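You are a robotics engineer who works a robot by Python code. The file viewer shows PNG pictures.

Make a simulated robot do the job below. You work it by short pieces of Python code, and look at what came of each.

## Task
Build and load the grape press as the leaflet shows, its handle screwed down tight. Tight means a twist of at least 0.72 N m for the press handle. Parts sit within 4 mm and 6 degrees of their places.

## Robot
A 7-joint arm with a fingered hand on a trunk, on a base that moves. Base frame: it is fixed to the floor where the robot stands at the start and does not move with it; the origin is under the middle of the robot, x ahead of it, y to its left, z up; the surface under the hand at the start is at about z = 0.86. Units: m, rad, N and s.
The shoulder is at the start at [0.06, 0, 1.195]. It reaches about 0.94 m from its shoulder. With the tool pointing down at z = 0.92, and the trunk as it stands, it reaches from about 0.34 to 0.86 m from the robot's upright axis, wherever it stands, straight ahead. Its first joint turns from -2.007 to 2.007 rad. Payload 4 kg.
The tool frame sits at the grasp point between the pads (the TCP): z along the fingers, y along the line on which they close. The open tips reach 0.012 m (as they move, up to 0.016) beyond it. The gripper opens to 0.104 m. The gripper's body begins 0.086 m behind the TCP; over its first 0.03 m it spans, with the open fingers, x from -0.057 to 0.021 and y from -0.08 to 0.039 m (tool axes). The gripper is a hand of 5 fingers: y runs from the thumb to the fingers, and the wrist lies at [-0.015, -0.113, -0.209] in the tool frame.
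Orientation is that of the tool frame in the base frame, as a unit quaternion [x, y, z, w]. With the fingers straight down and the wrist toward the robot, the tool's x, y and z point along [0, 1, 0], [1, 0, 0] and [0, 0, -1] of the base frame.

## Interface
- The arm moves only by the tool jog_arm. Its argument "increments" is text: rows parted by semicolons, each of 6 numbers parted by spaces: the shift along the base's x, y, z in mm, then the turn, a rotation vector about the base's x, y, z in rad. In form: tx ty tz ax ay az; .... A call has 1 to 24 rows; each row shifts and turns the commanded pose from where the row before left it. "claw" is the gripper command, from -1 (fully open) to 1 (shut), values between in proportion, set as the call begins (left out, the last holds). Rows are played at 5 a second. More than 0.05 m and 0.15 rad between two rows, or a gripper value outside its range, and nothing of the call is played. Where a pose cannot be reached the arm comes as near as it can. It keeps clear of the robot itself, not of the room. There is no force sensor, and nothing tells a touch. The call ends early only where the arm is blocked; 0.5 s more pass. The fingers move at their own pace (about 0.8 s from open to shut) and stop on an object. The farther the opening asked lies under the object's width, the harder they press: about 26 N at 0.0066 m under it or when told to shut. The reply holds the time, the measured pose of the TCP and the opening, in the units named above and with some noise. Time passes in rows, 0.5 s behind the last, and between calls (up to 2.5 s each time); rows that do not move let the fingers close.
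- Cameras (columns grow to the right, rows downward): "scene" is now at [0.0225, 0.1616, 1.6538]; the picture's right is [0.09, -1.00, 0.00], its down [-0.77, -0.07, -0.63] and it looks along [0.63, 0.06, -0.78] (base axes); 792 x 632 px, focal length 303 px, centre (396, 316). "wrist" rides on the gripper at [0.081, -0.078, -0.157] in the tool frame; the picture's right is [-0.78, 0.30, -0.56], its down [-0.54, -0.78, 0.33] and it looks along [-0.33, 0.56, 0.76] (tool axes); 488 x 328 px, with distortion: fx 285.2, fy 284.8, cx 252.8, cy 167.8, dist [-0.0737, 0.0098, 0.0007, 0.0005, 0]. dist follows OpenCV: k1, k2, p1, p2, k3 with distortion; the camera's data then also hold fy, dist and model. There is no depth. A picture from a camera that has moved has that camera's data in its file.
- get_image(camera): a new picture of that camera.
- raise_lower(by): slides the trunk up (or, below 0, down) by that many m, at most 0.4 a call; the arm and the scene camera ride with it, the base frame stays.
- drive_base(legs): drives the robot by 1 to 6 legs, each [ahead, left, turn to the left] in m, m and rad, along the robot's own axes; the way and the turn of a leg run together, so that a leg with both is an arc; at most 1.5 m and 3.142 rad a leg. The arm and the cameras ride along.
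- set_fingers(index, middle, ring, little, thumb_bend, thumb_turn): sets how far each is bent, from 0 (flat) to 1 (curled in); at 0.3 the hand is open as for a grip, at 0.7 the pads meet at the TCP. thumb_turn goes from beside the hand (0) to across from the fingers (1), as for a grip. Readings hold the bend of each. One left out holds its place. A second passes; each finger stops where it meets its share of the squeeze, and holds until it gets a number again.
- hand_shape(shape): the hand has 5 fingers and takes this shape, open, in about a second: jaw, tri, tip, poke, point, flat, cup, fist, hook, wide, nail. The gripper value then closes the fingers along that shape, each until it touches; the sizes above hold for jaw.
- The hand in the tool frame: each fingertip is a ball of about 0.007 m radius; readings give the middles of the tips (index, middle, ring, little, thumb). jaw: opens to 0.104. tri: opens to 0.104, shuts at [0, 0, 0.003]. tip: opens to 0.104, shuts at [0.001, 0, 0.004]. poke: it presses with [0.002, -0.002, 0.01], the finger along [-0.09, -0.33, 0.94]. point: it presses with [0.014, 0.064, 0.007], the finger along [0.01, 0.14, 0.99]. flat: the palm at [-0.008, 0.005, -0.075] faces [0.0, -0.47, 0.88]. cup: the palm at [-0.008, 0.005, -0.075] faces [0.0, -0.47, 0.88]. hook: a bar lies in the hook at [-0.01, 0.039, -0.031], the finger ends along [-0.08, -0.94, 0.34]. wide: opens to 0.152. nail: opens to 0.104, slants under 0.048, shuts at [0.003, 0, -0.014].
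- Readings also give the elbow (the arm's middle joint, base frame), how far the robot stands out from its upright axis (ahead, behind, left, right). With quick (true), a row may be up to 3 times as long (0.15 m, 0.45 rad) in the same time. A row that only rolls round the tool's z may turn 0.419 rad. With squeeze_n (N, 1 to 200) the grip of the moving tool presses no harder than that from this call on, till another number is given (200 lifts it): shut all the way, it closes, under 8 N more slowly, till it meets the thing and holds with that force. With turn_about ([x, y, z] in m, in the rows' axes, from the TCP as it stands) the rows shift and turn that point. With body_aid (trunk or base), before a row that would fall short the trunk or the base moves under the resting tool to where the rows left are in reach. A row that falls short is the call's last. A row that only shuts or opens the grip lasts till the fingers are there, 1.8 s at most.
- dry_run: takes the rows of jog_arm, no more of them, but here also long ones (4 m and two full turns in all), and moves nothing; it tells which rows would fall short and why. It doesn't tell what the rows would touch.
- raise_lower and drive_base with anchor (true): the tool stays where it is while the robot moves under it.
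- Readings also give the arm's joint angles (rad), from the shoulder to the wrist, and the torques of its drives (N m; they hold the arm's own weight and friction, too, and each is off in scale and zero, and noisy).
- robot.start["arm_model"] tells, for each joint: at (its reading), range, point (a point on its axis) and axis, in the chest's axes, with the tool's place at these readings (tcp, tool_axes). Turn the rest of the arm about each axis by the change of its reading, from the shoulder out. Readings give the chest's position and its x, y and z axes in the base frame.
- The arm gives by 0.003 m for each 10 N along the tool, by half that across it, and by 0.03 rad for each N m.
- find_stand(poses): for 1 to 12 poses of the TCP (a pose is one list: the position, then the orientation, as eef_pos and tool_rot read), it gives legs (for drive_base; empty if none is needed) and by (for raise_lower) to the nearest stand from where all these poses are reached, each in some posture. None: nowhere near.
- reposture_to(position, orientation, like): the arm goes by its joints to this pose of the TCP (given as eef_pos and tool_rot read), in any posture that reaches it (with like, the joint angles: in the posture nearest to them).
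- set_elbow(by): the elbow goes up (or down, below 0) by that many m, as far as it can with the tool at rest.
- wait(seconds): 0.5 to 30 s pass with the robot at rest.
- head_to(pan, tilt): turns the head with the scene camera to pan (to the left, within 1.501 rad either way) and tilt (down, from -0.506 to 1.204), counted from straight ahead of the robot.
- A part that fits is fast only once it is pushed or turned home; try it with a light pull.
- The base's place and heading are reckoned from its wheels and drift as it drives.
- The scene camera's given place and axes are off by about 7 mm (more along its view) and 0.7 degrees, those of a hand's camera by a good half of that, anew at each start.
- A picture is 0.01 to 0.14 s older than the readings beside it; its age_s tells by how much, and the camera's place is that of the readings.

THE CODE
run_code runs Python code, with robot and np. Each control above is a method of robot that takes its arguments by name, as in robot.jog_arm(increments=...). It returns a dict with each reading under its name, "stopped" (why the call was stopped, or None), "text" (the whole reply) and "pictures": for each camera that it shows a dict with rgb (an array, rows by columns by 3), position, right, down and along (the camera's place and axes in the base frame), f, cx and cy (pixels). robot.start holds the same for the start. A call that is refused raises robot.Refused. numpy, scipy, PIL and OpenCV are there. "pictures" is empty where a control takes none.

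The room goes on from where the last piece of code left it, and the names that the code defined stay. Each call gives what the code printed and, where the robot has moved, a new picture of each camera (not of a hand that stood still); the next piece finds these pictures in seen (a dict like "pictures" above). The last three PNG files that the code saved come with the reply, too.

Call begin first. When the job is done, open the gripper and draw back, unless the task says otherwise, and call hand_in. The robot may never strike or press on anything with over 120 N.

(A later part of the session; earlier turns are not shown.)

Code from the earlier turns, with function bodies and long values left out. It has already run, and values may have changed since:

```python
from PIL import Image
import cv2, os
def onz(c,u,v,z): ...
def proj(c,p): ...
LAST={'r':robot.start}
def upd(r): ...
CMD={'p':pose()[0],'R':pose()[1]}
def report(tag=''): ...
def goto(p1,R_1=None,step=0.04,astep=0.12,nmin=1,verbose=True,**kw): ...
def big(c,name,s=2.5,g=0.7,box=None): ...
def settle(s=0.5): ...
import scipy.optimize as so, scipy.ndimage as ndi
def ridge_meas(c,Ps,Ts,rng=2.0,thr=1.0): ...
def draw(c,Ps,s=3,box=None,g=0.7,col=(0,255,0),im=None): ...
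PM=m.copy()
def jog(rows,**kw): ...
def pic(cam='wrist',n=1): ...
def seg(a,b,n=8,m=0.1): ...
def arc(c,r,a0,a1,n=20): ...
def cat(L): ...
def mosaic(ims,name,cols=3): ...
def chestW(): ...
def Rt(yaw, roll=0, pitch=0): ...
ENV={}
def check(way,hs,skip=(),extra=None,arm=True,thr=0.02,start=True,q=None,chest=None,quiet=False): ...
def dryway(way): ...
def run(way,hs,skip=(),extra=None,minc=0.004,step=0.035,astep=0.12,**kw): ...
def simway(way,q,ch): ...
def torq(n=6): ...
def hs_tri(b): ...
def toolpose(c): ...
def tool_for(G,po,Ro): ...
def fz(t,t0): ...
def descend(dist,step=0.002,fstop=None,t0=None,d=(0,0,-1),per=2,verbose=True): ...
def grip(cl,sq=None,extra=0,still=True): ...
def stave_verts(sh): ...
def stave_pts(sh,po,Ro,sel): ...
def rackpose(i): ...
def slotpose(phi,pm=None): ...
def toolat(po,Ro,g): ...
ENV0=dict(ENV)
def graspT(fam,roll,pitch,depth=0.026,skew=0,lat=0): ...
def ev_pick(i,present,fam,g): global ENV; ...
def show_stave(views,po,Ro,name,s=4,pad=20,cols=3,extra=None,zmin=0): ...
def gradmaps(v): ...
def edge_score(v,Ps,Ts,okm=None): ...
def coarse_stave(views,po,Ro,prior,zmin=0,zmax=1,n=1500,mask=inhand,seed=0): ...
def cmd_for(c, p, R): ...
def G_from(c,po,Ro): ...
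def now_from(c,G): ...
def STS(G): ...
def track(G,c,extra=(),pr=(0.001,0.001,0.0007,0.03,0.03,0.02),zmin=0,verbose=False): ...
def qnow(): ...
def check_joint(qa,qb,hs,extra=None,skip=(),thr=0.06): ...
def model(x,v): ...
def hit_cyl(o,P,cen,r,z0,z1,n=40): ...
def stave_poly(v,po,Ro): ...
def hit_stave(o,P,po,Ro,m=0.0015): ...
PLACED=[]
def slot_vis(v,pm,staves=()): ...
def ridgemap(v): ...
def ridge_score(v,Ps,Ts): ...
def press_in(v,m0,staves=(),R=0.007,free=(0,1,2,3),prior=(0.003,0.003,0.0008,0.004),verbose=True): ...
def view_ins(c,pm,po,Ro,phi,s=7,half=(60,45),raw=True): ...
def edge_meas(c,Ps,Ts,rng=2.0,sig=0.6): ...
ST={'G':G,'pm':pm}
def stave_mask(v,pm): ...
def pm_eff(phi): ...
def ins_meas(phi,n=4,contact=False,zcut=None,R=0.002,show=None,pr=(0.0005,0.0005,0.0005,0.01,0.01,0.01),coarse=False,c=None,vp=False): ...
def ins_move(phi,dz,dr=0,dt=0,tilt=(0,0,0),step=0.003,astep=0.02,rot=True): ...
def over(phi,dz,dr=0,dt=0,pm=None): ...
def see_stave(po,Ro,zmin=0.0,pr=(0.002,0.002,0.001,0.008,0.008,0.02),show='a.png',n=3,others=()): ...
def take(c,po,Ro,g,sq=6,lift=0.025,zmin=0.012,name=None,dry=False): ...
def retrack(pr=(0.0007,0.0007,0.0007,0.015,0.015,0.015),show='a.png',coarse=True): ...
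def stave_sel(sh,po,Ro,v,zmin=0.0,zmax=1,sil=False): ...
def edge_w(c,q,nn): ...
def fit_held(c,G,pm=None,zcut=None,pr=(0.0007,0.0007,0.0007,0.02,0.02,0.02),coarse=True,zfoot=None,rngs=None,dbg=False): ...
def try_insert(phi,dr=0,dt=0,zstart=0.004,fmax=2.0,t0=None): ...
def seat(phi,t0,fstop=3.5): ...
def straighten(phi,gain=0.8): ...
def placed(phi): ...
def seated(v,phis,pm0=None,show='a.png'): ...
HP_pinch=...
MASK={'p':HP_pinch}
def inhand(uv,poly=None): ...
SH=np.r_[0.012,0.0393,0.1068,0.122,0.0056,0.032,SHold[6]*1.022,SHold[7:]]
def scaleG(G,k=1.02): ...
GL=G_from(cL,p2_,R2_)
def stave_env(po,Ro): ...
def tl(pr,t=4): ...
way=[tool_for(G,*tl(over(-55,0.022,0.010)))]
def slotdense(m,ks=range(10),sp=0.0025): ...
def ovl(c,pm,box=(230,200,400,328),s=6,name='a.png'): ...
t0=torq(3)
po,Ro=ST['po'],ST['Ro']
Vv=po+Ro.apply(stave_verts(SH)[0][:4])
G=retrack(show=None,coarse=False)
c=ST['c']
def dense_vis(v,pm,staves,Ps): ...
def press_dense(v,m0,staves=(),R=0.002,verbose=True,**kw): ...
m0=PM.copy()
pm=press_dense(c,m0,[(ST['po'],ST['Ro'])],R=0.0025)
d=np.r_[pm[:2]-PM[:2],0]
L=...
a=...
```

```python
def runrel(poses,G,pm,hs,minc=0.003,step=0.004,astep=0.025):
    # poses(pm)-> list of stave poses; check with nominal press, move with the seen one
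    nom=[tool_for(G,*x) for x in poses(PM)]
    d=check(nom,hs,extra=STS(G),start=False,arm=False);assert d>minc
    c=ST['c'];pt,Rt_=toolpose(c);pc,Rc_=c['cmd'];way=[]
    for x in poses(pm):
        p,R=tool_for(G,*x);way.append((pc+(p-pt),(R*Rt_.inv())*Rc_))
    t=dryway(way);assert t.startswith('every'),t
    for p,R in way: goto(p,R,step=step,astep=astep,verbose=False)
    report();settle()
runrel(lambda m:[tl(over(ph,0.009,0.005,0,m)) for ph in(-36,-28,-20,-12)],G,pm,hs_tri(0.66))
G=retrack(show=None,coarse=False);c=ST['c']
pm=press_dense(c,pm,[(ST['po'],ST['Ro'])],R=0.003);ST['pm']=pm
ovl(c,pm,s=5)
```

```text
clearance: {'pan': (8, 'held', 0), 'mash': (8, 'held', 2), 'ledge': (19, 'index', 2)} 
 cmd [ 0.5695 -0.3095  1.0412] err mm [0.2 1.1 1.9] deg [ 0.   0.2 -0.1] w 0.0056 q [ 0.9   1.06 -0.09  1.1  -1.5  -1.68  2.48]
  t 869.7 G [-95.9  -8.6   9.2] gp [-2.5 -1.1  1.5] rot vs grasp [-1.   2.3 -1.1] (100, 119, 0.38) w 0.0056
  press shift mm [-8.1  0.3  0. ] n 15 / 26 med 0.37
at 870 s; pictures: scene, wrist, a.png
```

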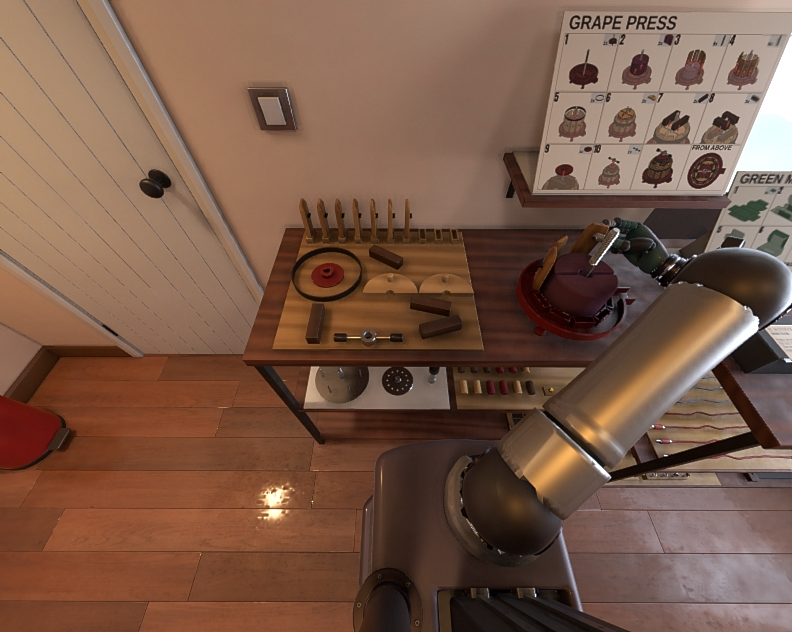

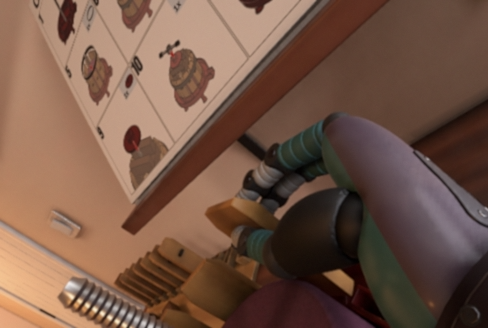

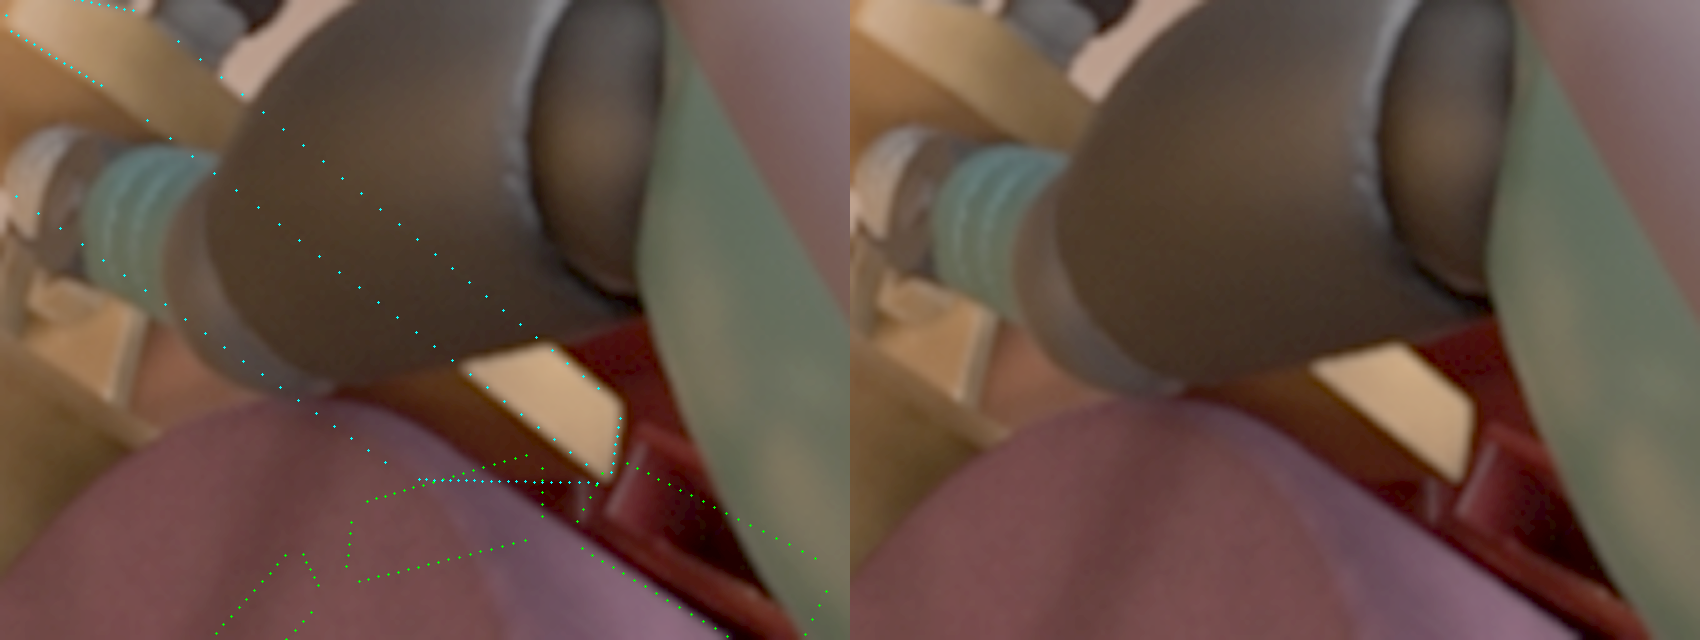

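```python
def corner_shift(c,k,sr,st,u,v):
    cx,cy,z,yaw,r,a,b=PM;th=yaw+k*np.pi/5;er=np.array([np.cos(th),np.sin(th),0]);et=np.array([-np.sin(th),np.cos(th),0])
    return (onz(c,u,v,z)-(np.array([cx,cy,z])+(r+sr*b)*er+st*a*et))[:2]
s1=corner_shift(c,9,1,1,357.1,288.5);s2=corner_shift(c,9,-1,1,350.5,305.5);print(s1,s2)
m0=PM.copy();m0[:2]+=(s1+s2)/2
pm=press_dense(c,m0,[(ST['po'],ST['Ro'])],R=0.001);ST['pm']=pm
ovl(c,pm,box=(300,250,400,328),s=8,name='b.png')
d=np.r_[pm[:2]-PM[:2],0]
a=draw(c,L+d,3,g=0.6)
for ph in PLACED: a=draw(c,stave_pts(SH,*slotpose(ph,pm),stave_sel(SH,*slotpose(ph,pm),c,0.08))[0],3,im=a,col=(255,255,0))
Image.fromarray(a[400:,:1200]).save('a.png')
```

```text
[-0.0076 -0.0046] [-0.008  -0.0067]
  press shift mm [-8.4 -5.6  0. ] n 17 / 24 med 0.22
at 870 s; pictures: b.png, a.png
```

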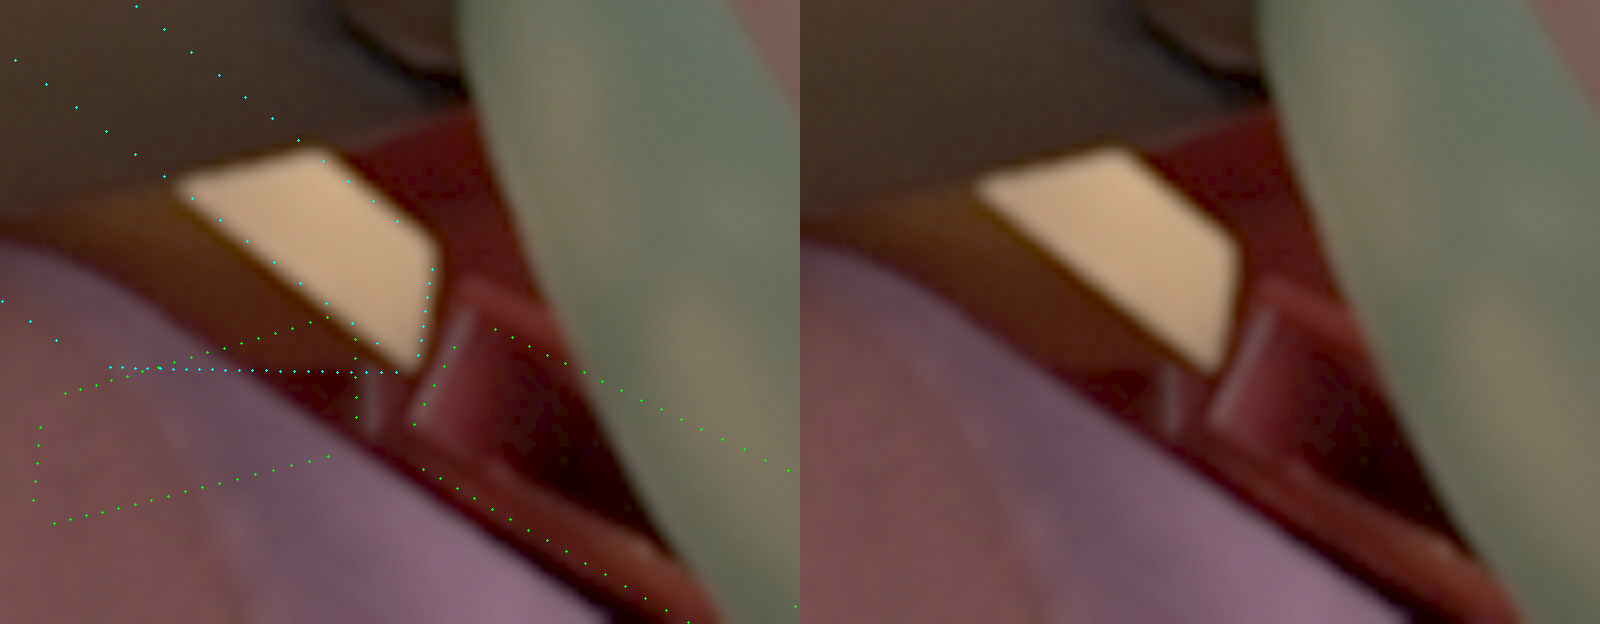

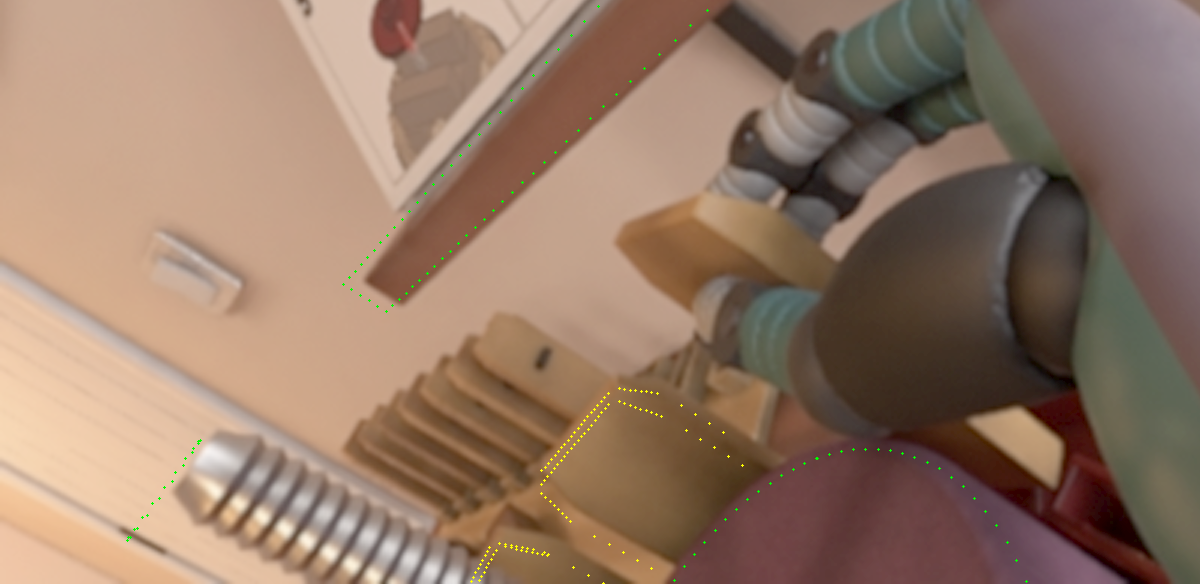

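```python
s1=corner_shift(c,9,1,1,357.6,284.9);s2=corner_shift(c,9,-1,1,350.1,303.3);print(s1,s2)
pm=PM.copy();pm[:2]+=(s1+s2)/2;ST['pm']=pm
runrel(lambda m:[tl(over(-6,0.008,0.003,0,m)),tl(over(0,0.007,0.001,0,m))],G,pm,hs_tri(0.66),step=0.003)
G=retrack(show=None,coarse=False);c=ST['c']
def zoom(c,box,s=10,g=0.5,pts=(),name='a.png',both=True):
    a=np.ascontiguousarray(big(c,None,s,g,box));b=a.copy()
    for P_,col in pts: b=draw(c,P_,s,box,im=b,col=col)
    for im in(a,b):
        for u in range(-(-box[0]//5)*5,box[2],5):
            x=int((u-box[0]+0.5)*s);cv2.line(im,(x,0),(x,8 if u%10 else 14),(255,255,0),1)
            if u%10==0: cv2.putText(im,str(u),(x-12,27),0,0.4,(255,255,0),1)
        for v in range(-(-box[1]//5)*5,box[3],5):
            y=int((v-box[1]+0.5)*s);cv2.line(im,(0,y),(8 if v%10 else 14,y),(255,255,0),1)
            if v%10==0: cv2.putText(im,str(v),(16,y+4),0,0.4,(255,255,0),1)
    mosaic([b,a] if both else [b],name,2)
def spts(c): return stave_pts(SH,ST['po'],ST['Ro'],stave_sel(SH,ST['po'],ST['Ro'],c))[0]
zoom(c,(310,255,390,328),pts=[(slotdense(pm,(0,9))[0],(0,255,0)),(spts(c),(0,255,255))])
```

```text
[-0.0047 -0.0052] [-0.0062 -0.0064]
clearance: {'mash': (5, 'held', 0), 'pan': (6, 'held', 0), 'st36': (10, 'held', 0), 'ledge': (18, 'palm', 0)} 
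 cmd [ 0.5721 -0.2935  1.039 ] err mm [-1.7 -0.7  2.1] deg [ 0.2 -0.2 -0.1] w 0.0056 q [ 0.87  1.18 -0.08  0.86 -1.57 -1.83  2.59]
  t 872.9 G [-95.7  -8.3   8.9] gp [-2.3 -1.   1.2] rot vs grasp [-1.   2.2 -1.8] (95, 120, 0.35) w 0.0056
at 873 s; pictures: scene, wrist, a.png
```

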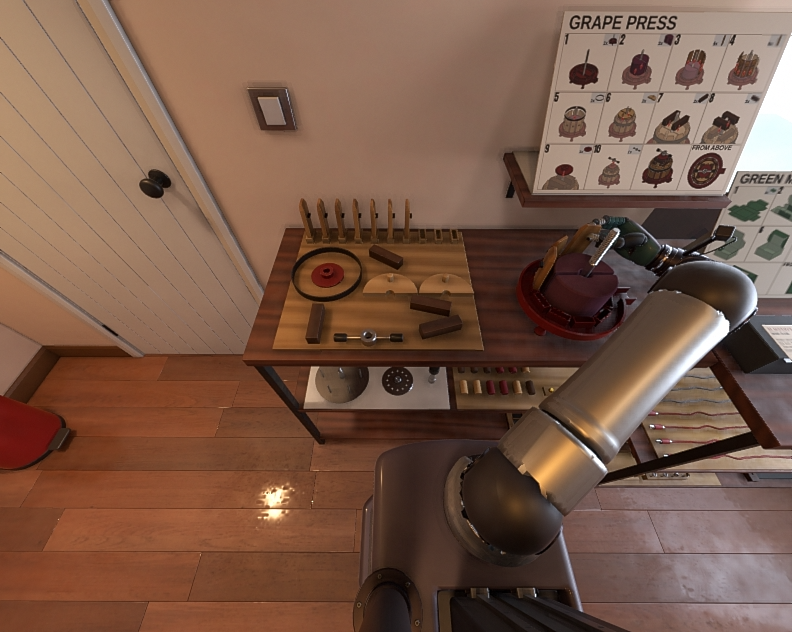

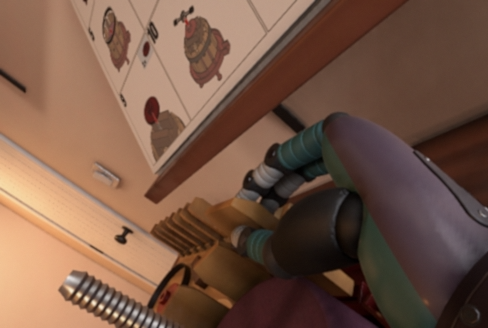

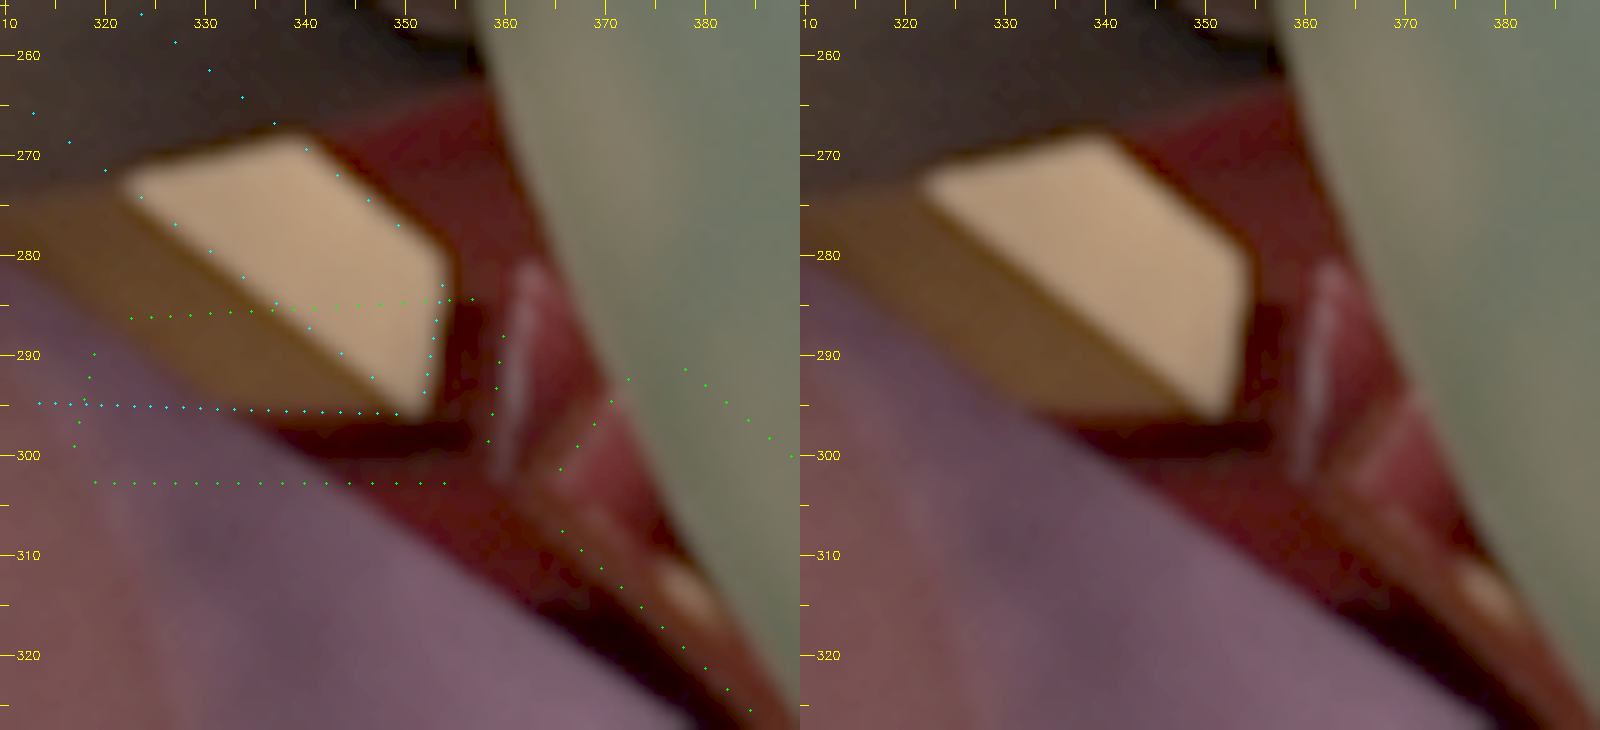

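```python
pm=pm.copy();pm[:2]+=[0.001,-0.0009];ST['pm']=pm
def make_tpl(c,pm,phi,tr=(-0.030,-0.012),rr=(-0.012,0.012)):
    po,Rs=over(phi,0,pm=pm);r_,t_=np.meshgrid(np.arange(rr[0],rr[1],0.0004),np.arange(tr[0],tr[1],0.0004))
    P=po+Rs.apply(np.c_[r_.ravel(),t_.ravel(),0*r_.ravel()]);ok=dense_vis(c,pm,[(ST['po'],ST['Ro'])],P)
    ST['tpl']=dict(P=P-np.r_[pm[:2],0],ok=ok,I=samp(c,P));print('tpl pts',ok.sum())
def samp(c,P):
    uv=proj(c,P);return np.stack([ndi.map_coordinates(np.log(c['rgb'][...,k].astype(np.float32)+25),[uv[:,1],uv[:,0]],order=1,mode='nearest') for k in range(3)],1)
def press_tpl(v,m0,staves=(),R=0.002,verbose=True,**kw):
    T=ST['tpl'];x=m0.copy();ok=T['ok']&dense_vis(v,x,staves,T['P']+np.r_[x[:2],0]);P=T['P'][ok];I=T['I'][ok];I=I-I.mean(0)
    def f(d):
        J=samp(v,P+np.r_[x[:2]+d,0]);J=J-J.mean(0);return (I*J).sum()/np.sqrt((I*I).sum()*(J*J).sum())
    g=np.arange(-0.003,0.0031,0.0005);s_,a,b=max((f(np.array([a,b])),a,b) for a in g for b in g)
    g=np.arange(-0.0004,0.00041,0.0001);s_,a,b=max((f(np.array([a+i,b+j])),a+i,b+j) for i in g for j in g)
    x[:2]+=[a,b];ST['ncc']=s_
    if verbose or s_<0.85: print('  tpl shift',np.round((x[:2]-PM[:2])*1000,1),'ncc',round(s_,2),ok.sum())
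    return x
press_in0=press_in;press_in=press_tpl
make_tpl(c,pm,0)
ST['zoff']=0.0
e,er=ins_meas(0)
ins_move(0,0.004,tilt=(3,0,0),step=0.001,astep=0.01);settle();e,er=ins_meas(0)
c=ST['c'];zoom(c,(310,255,390,328),pts=[(slotdense(ST['pm'],(0,9))[0],(0,255,0)),(spts(c),(0,255,255))])
```

```text
tpl pts 1873
  t 872.9 foot r,t,z [-0.2 -0.6  8.8] rot [ 4.4 -0.5 -0.7] (83, 100, 0.36) G [-95.7  -8.2   8.9] gp [-2.3 -1.   1.1] press [-4.4 -6.7  0. ]
  t 874.7 foot r,t,z [0.5 0.5 3.2] rot [ 3.   0.2 -0.1] (87, 101, 0.34) G [-95.6  -8.3   9. ] gp [-2.2 -1.1  1. ] press [-4.1 -7.3  0. ]
at 875 s; pictures: scene, wrist, a.png
```

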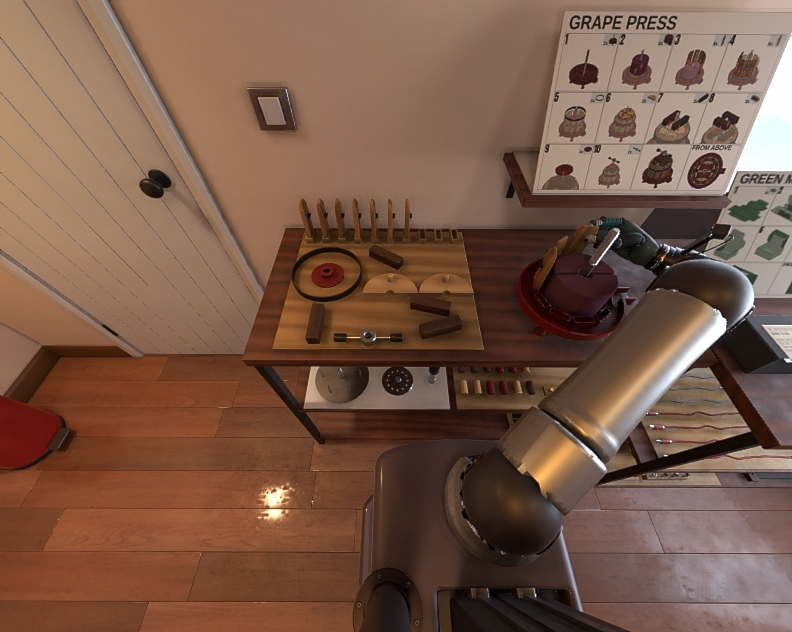

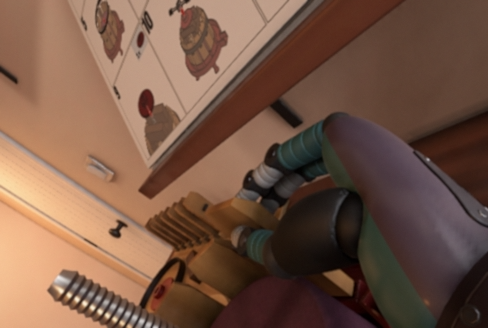

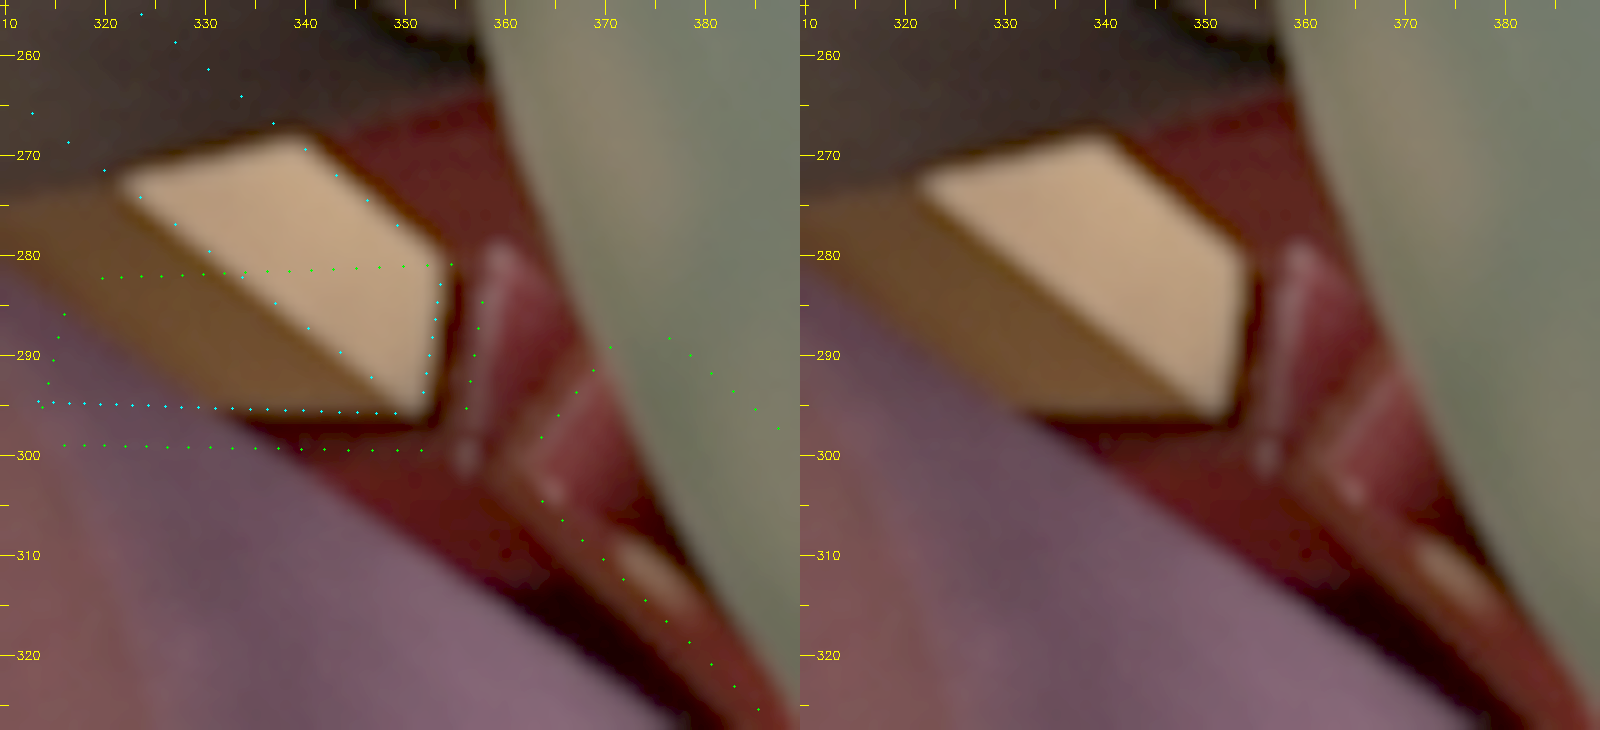

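```python
def creep_in(phi,t0=None,dr=0,dt=0,fmax=2.0,zend=-0.005):
    t0=torq(3) if t0 is None else t0;e=ST['e'];z=e[2];Rs=slotpose(phi)[1];first=True
    while z>zend:
        cor=Rs.apply([dr-e[0],dt-e[1],0])*(0.9 if first else 0.5) if z>0.0012 else np.zeros(3);first=False
        jog([np.r_[cor*500+[0,0,-0.6],0,0,0]]*2);f=fz(torq(1),t0);print('  F %.1f'%f,end='')
        e,er=ins_meas(phi,zcut=(ST['pm'][2]+0.004 if z<0.0015 else None));z-=0.0012
        if f>fmax: print('BLOCKED');return False,t0
    return True,t0
ok,t0=creep_in(0,dt=0.0003)
c=ST['c'];zoom(c,(310,255,390,328),pts=[(slotdense(ST['pm'],(0,9))[0],(0,255,0)),(spts(c),(0,255,255))])
```

```text
F -0.1  t 877.3 foot r,t,z [-0.4  1.1  2.4] rot [ 3.   0.1 -0.1] (85, 99, 0.38) G [-95.5  -8.2   8.9] gp [-2.1 -1.2  0.9] press [-4.4 -7.6  0. ]
  F 0.0  tpl shift [-4.4 -6.8] ncc 0.85 1533
  t 878.6 foot r,t,z [-0.5  0.9  1.4] rot [3.1 0.1 0. ] (85, 99, 0.37) G [-95.4  -8.2   9. ] gp [-2.  -1.3  0.8] press [-4.4 -6.8  0. ]
  F 0.1  tpl shift [-4.3 -7.6] ncc 0.82 1453
  t 879.6 foot r,t,z [ 0.   0.9 -0.9] rot [ 2.8 -0.1  0.1] (70, 86, 0.36) G [-95.5  -8.2   8.4] gp [-2.1 -1.3  0.6] press [-4.3 -7.6  0. ]
  F -0.1  tpl shift [-4.7 -7.3] ncc 0.77 1447
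  t 880.6 foot r,t,z [-0.2  0.6 -1.7] rot [ 2.8 -0.   0. ] (71, 84, 0.37) G [-95.5  -8.2   8.3] gp [-2.  -1.4  0.5] press [-4.7 -7.3  0. ]
  F -0.0  t 881.7 foot r,t,z [-0.1 -0.3 -2.7] rot [ 2.9 -0.2 -0.1] (70, 84, 0.37) G [-95.5  -8.3   8.1] gp [-2.  -1.5  0.4] press [-4.5 -8.6  0. ]
  F 0.0  tpl shift [-3.6 -7. ] ncc 0.62 1536
  t 882.9 foot r,t,z [-0.7 -0.1 -2.6] rot [ 3.1 -0.1  0. ] (71, 84, 0.39) G [-95.4  -8.4   8.1] gp [-1.9 -1.6  0.3] press [-3.6 -7.   0. ]
  F -0.0  t 883.9 foot r,t,z [-0.4 -0.5 -4.6] rot [2.9 0.1 0.1] (69, 84, 0.38) G [-95.3  -8.6   8.1] gp [-1.9 -1.7  0.1] press [-4.1 -6.8  0. ]
at 884 s; pictures: scene, wrist, a.png
```

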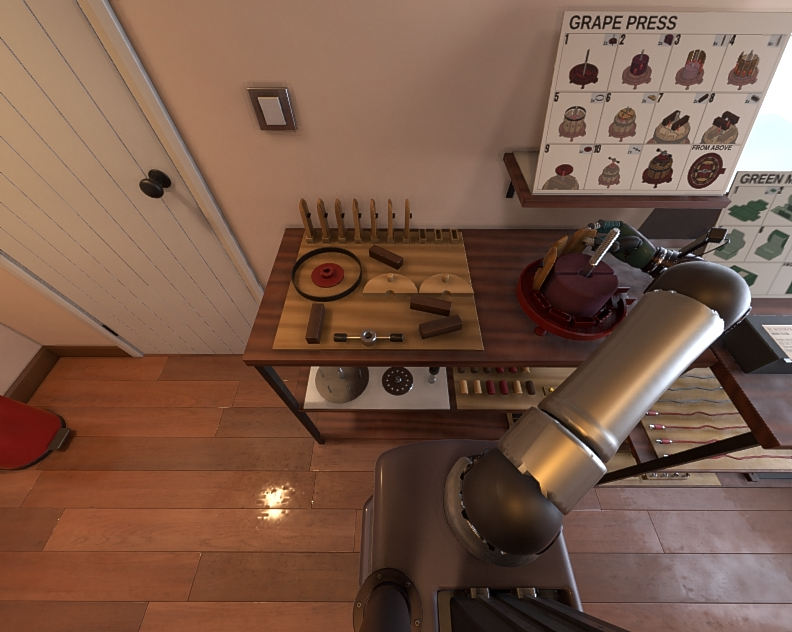

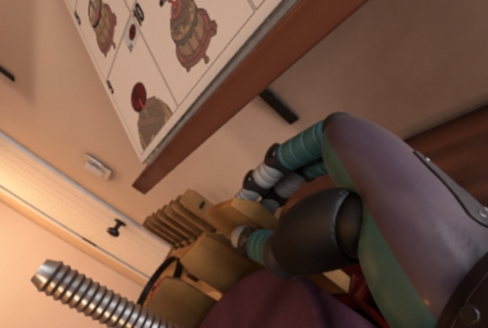

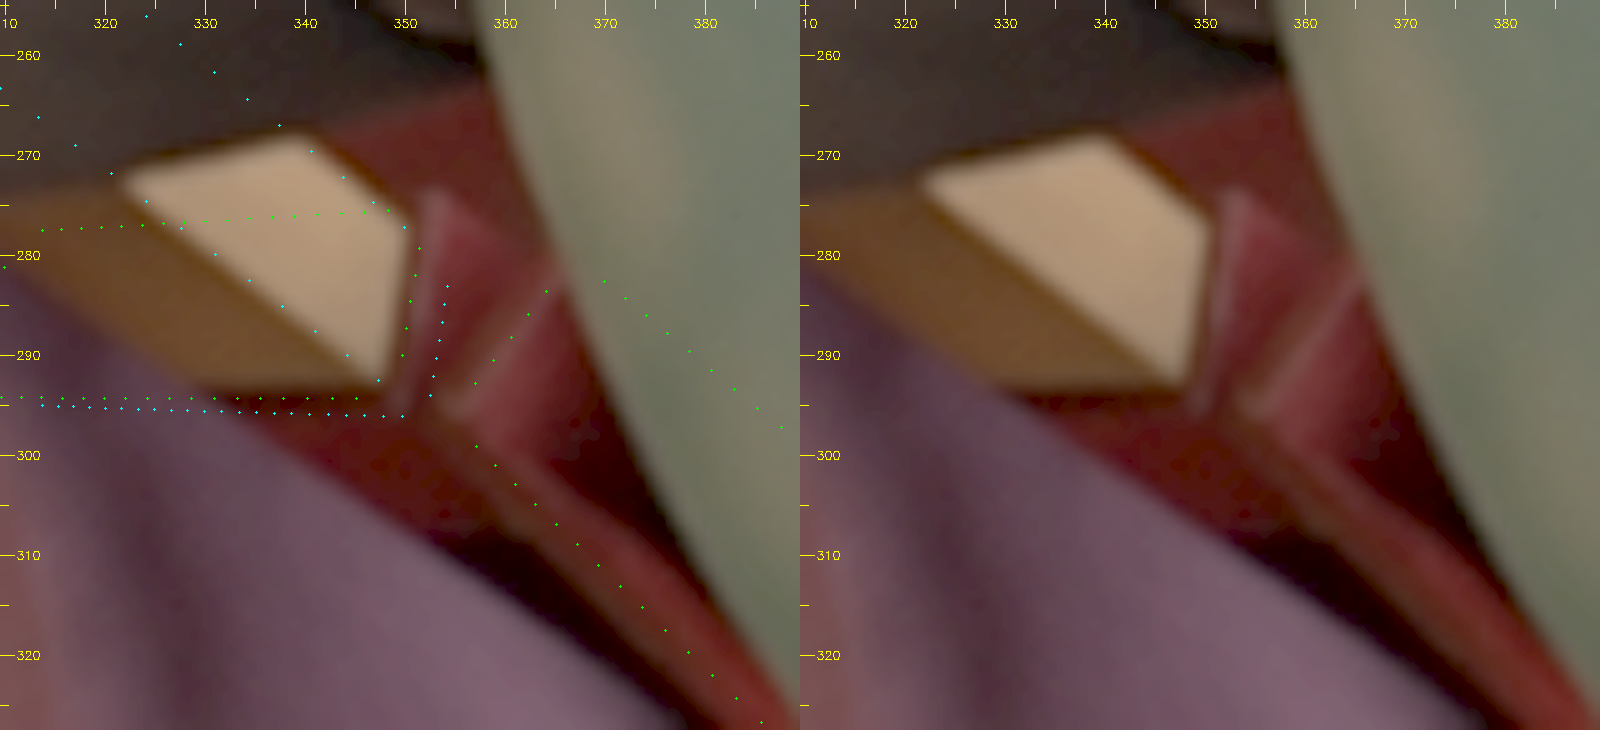

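```python
straighten(0,0.9);print('F',round(fz(torq(1),t0),1))
out=descend(0.024,0.0015,fstop=3.5,t0=t0,per=1)
G=ST['G'];print('foot by kinematics',now_from(pic('wrist',1),G)[0],LAST['r']['fingertips'])
```

```text
F 0.2
descent (mm,F,dz): [(1.5, 0.0, np.float64(1.3)), (3.0, 0.1, np.float64(0.7)), (4.5, 0.5, np.float64(1.2)), (6.0, 0.1, np.float64(1.6)), (7.5, 0.1, np.float64(0.3)), (9.0, 0.1, np.float64(2.0)), (10.5, 0.3, np.float64(1.5)), (12.0, 0.2, np.float64(0.4)), (13.5, 0.2, np.float64(0.8)), (15.0, 1.0, np.float64(1.5)), (16.5, 3.2, np.float64(2.4)), (18.0, 5.1, np.float64(2.7))]
foot by kinematics [ 0.5709 -0.2841  0.9151] [[0.0082, 0.012, 0.0031], [-0.0081, 0.0104, 0.0036], [-0.0256, -0.0037, -0.0656], [-0.037, -0.0045, -0.071], [0.0009, -0.0117, 0.0031]]
at 893 s; pictures: scene, wrist
```

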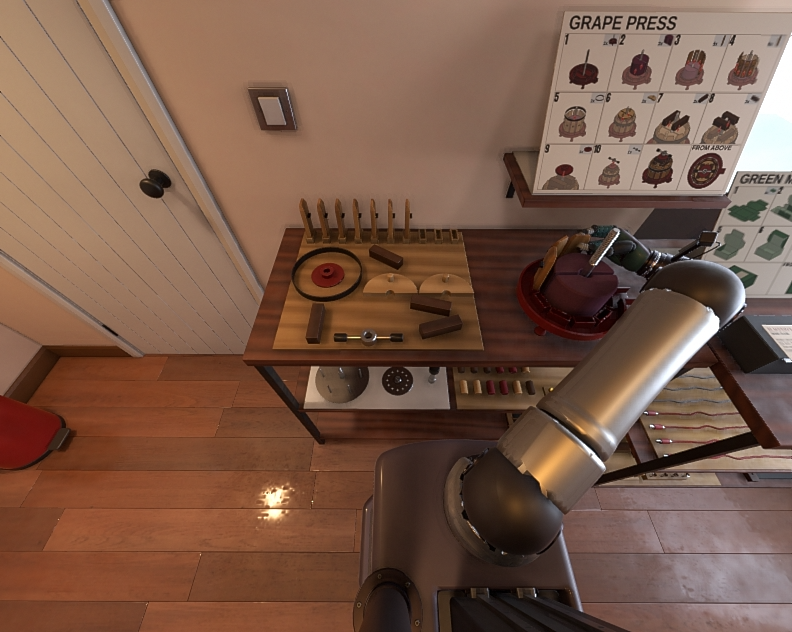

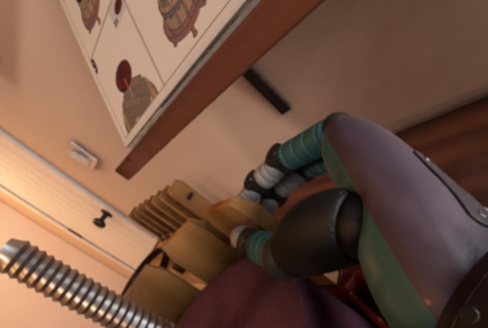

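```python
press_in=press_in0
grip(0.55);placed(0)
d=np.r_[ST['pm'][:2]-PM[:2],0]
p0=CMD['p'].copy();R_=CMD['R']
check([(p0-d,R_),(p0-d+[0,-0.035,0.008],R_)],hs_tri(0.61),start=False,arm=False)
goto(p0+[0,-0.035,0.008],step=0.003);settle();v=pic('wrist',4)
a=big(v,None,4,0.6,(100,170,330,328))
for ph in PLACED: a=draw(v,stave_pts(SH,*slotpose(ph,ST['pm']),stave_sel(SH,*slotpose(ph,ST['pm']),v,0.1))[0],4,(100,170,330,328),im=a,col=(255,255,0))
Image.fromarray(a).save('a.png')
```

```text
grip w 0.0261 [0.61, 0.61, 0.95, 0.96, 0.6, 1.0] [[8.9, 18.6, 4.0], [-9.1, 18.8, 4.4], [-25.1, -7.1, -55.4], [-35.8, -6.9, -61.7], [0.1, -19.7, 2.6]]
clearance: {'st0': (2, 'middle', 0), 'mash': (4, 'thumb', 0)} 
 cmd [ 0.5729 -0.322   1.0161] err mm [-0.8  0.4  1.7] deg [-0.2  0.2 -0.2] w 0.0261 q [ 0.89  1.29 -0.12  0.67 -1.59 -1.84  2.63]
at 898 s; pictures: scene, wrist, a.png
```

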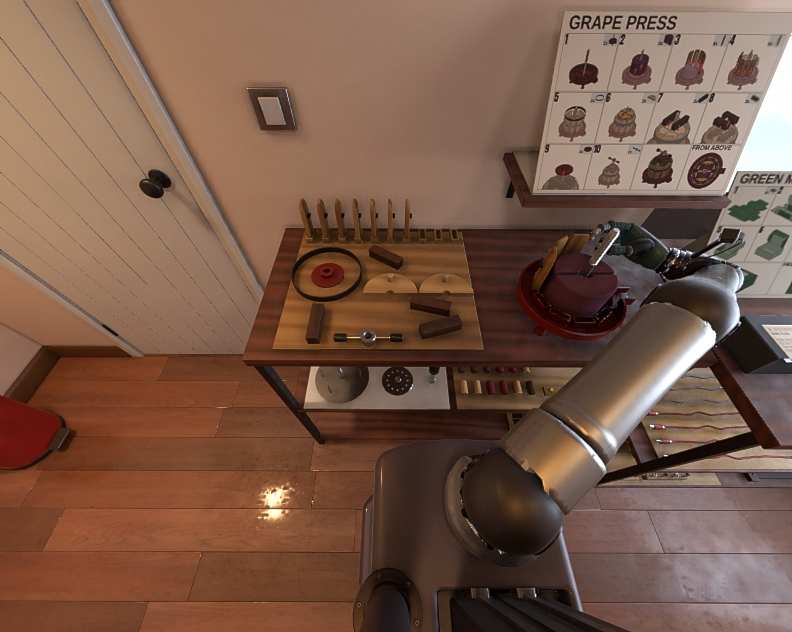

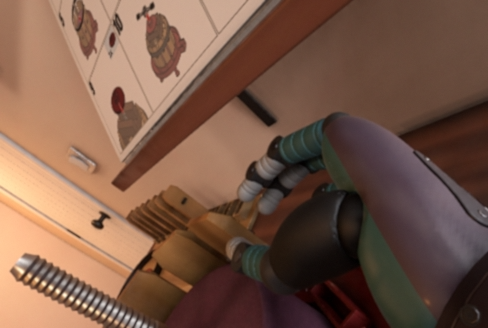

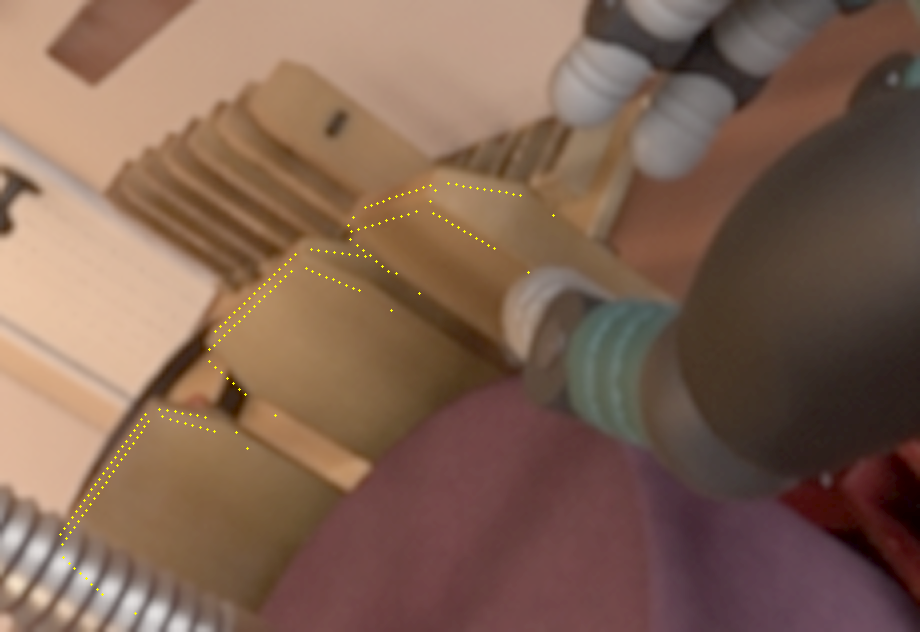

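```python
gL=graspT(0,84,0,0.118-0.0975,0,-0.001)
ROFF=np.array([-0.004,0.002,-0.004])   # rack offset seen in the level posture
def to_rack_level(i,pre):
    pg,Rg=toolat(rackpose(i)[0]+ROFF,rackpose(i)[1],gL)
    way=pre+[(np.array([0.53,-0.35,1.22]),Rt(-55,84)),(np.array([0.53,-0.20,1.22]),Rt(-62,84)),(np.array([0.59,-0.02,1.16]),Rt(-78,84)),(pg+[-0.085,0,0.06],Rg),(pg+[-0.06,0,0.008],Rg)]
    print(*simway([(CMD['p'],CMD['R'])]+way,qnow(),chestW())[0][-3:],sep='\n')
    run(way[:len(pre)],hs_tri(0.6),step=0.008,astep=0.05,minc=-0.001)
    run(way[len(pre):],hs_tri(0.58),step=0.022,astep=0.1,claw=0.42)
    run([(pg+[-0.032,0,0.001],Rg)],hs_tri(0.58),step=0.005);settle()
    return pg,Rg
pg,Rg=to_rack_level(6,[(np.array([0.565,-0.355,1.035]),Rt(-25,86)),(np.array([0.535,-0.375,1.05]),Rt(-55,86))])
MASK['p']=np.array([(222,250),(230,240),(244,238),(268,246),(280,225),(297,203),(315,193),(330,187),(322,150),(322,125),(340,113),(400,135),(488,215),(488,328),(388,328),(370,287),(360,264),(330,281),(300,294),(283,299),(270,294),(260,284),(235,274),(224,262)],np.float32).reshape(-1,1,2);HP_42=MASK['p']
c,po,Ro=see_stave(rackpose(6)[0]+ROFF,rackpose(6)[1],zmin=0.012,pr=(0.002,0.002,0.002,0.01,0.01,0.015))
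```

```text
[4] amp 1.3 mg 0.26 q6min -0.85 e 0.000 q [ 0.26  0.11  0.44  2.17  0.87 -0.85  0.84]
[5] amp 1.6 mg 0.47 q6min -1.50 e 0.000 q [-0.15  0.78  0.49  1.74  1.11 -1.5   0.75]
[6] amp 1.7 mg 0.51 q6min -1.50 e 0.000 q [-0.17  0.93  0.45  1.64  1.05 -1.5   0.8 ]
clearance: {'mash': (13, 'thumb', 0), 'st0': (16, 'index', 0)} ik err 0.0000 margin 0.17 minq6 -1.84 q [ 1.1   0.72  0.08  1.68 -1.2  -1.12  2.18]
 cmd [ 0.535 -0.375  1.05 ] err mm [0.6 0.3 1.9] deg [ 0.2  0.2 -0.2] w 0.0261 q [ 0.93  0.72 -0.15  1.68 -1.12 -1.22  2.24]
clearance: {} ik err 0.0000 margin 0.27 minq6 -1.47 q [-0.28  0.9   0.29  1.63  1.12 -1.41  0.84]
 cmd [0.6891 0.1118 0.9809] err mm [0.9 0.7 1.9] deg [-0.2  0.3 -0. ] w 0.0306 q [-0.15  0.92  0.46  1.64  1.04 -1.5   0.78]
clearance: {'rack6': (14, 'index', 0), 'parts': (15, 'palm', 0), 'rack5': (19, 'thumb', 0)} ik err 0.0000 margin 0.52 minq6 -1.49 q [-0.21  0.97  0.36  1.54  1.06 -1.42  0.78]
 cmd [0.7171 0.1118 0.9739] err mm [-0.6  0.3  1.4] deg [-0.2  0.3 -0. ] w 0.0306 q [-0.16  0.98  0.45  1.54  1.02 -1.46  0.75]
  stave shift [ 0.3  2.  -1. ] rot [0.6 1.3 0.9] (65, 68, 0.3)
at 915 s; pictures: scene, wrist, a.png
```

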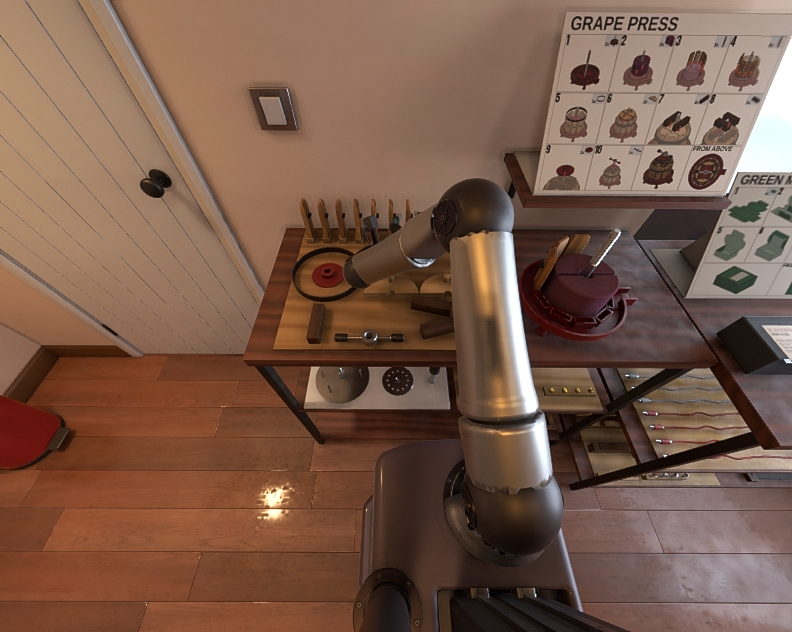

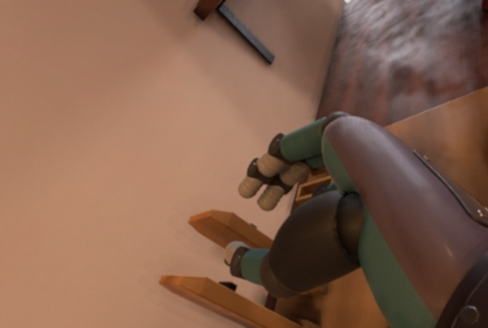

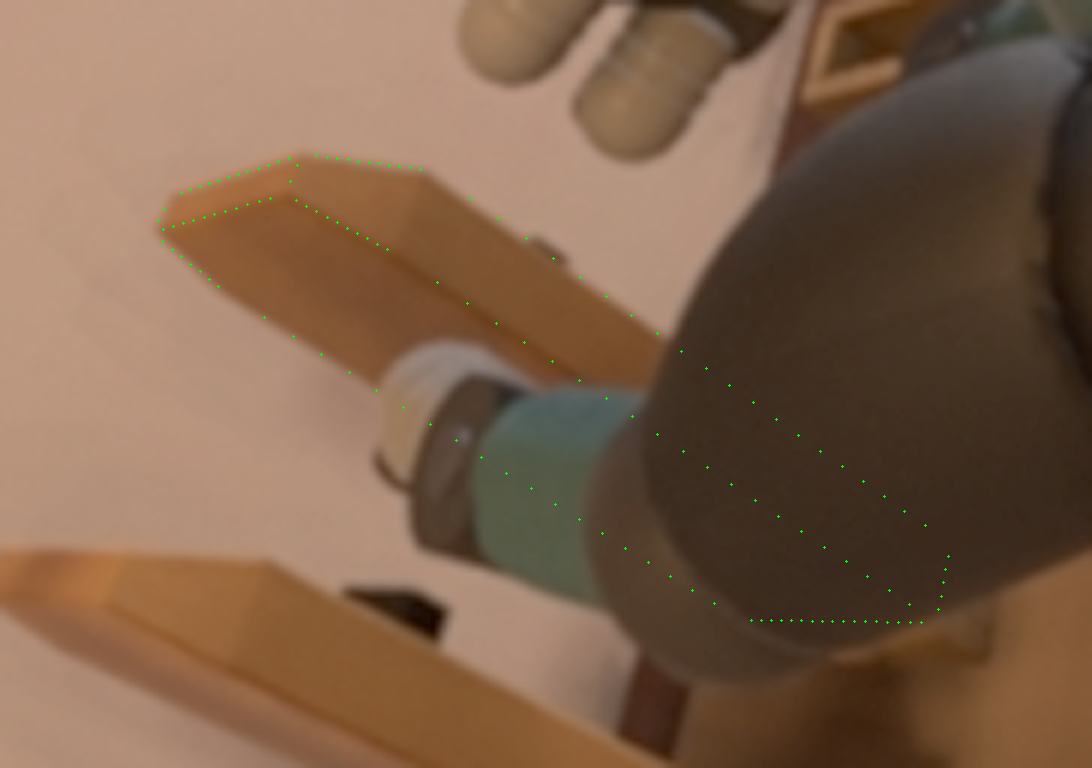

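```python
gL=graspT(0,84,0,0.118-0.098,0,-0.0035);GL_ref=G
def take_level(i,c,po,Ro):
    gp=po+Ro.apply([0,0,0.097]);po0=np.r_[gp[:2],gp[2]-0.097];Rv=rackpose(i)[1]
    pg2,Rg2=toolat(po0,Rv,gL);pc,_=cmd_for(c,pg2,Rg2);print(pc-CMD['p'])
    goto(np.r_[CMD['p'][0],pc[1:]],Rg2,step=0.002,verbose=False);goto(pc,Rg2,step=0.003,verbose=False);settle()
    c,po,Ro=see_stave(po0,Rv,zmin=0.06,pr=(0.001,0.001,0.001,0.01,0.01,0.01),show=None)
    G_=G_from(c,po,Ro);g=G_[0]+G_[1].apply([0,0,0.098]);print('pt 98 in tool',np.round(g*1000,1))
    assert abs(g[0])<0.003 and abs(g[1])<0.003
    goto(CMD['p']+CMD['R'].apply([g[0],g[1]-0.0006,0]),verbose=False)
    grip(0.6,still=False);settle();grip(1,6);t0=torq(1);MASK['p']=HP_pinch
    goto(CMD['p']+[0,0,0.025],step=0.003,verbose=False);settle();print('F',round(fz(torq(1),t0),1))
    ENV.pop(f'rack{i}');ENV0.pop(f'rack{i}')
    ST['G']=ST['G0']=GL
    retrack(pr=(0.0015,0.0007,0.002,0.025,0.025,0.02),show=None)
    return retrack(pr=(0.001,0.0007,0.001,0.015,0.015,0.02))
G=take_level(6,c,po,Ro)
```

```text
[ 0.0302 -0.0028 -0.0041]
  stave shift [ 1.1 -0.2 -0.3] rot [0.6 1.5 0.9] (73, 74, 0.31)
pt 98 in tool [ 0.8 -0.4  5.1]
grip w 0.0216 [0.64, 0.64, 0.97, 0.98, 0.63, 1.0] [[8.6, 16.1, 3.3], [-9.7, 15.7, 3.2], [-25.3, -6.2, -58.1], [-35.7, -8.4, -64.1], [1.2, -12.7, 1.8]]
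grip w 0.0082 [0.67, 0.67, 1.0, 1.0, 0.66, 1.0] [[8.9, 9.6, 4.4], [-9.1, 11.6, 4.1], [-25.3, -5.9, -64.4], [-36.9, -6.2, -70.1], [0.5, -11.1, 3.2]]
F 0.1
  t 926.7 G [-96.9  -5.2  10.9] gp [-3.3 -1.9  2.9] rot vs grasp [-0.9 -0.2 -0.3] (108, 116, 0.4) w 0.008
  t 926.7 G [-96.8  -5.3  10.9] gp [-3.2 -1.9  2.7] rot vs grasp [-0.8 -0.2 -0.2] (106, 115, 0.38) w 0.008
at 927 s; pictures: scene, wrist, a.png
```

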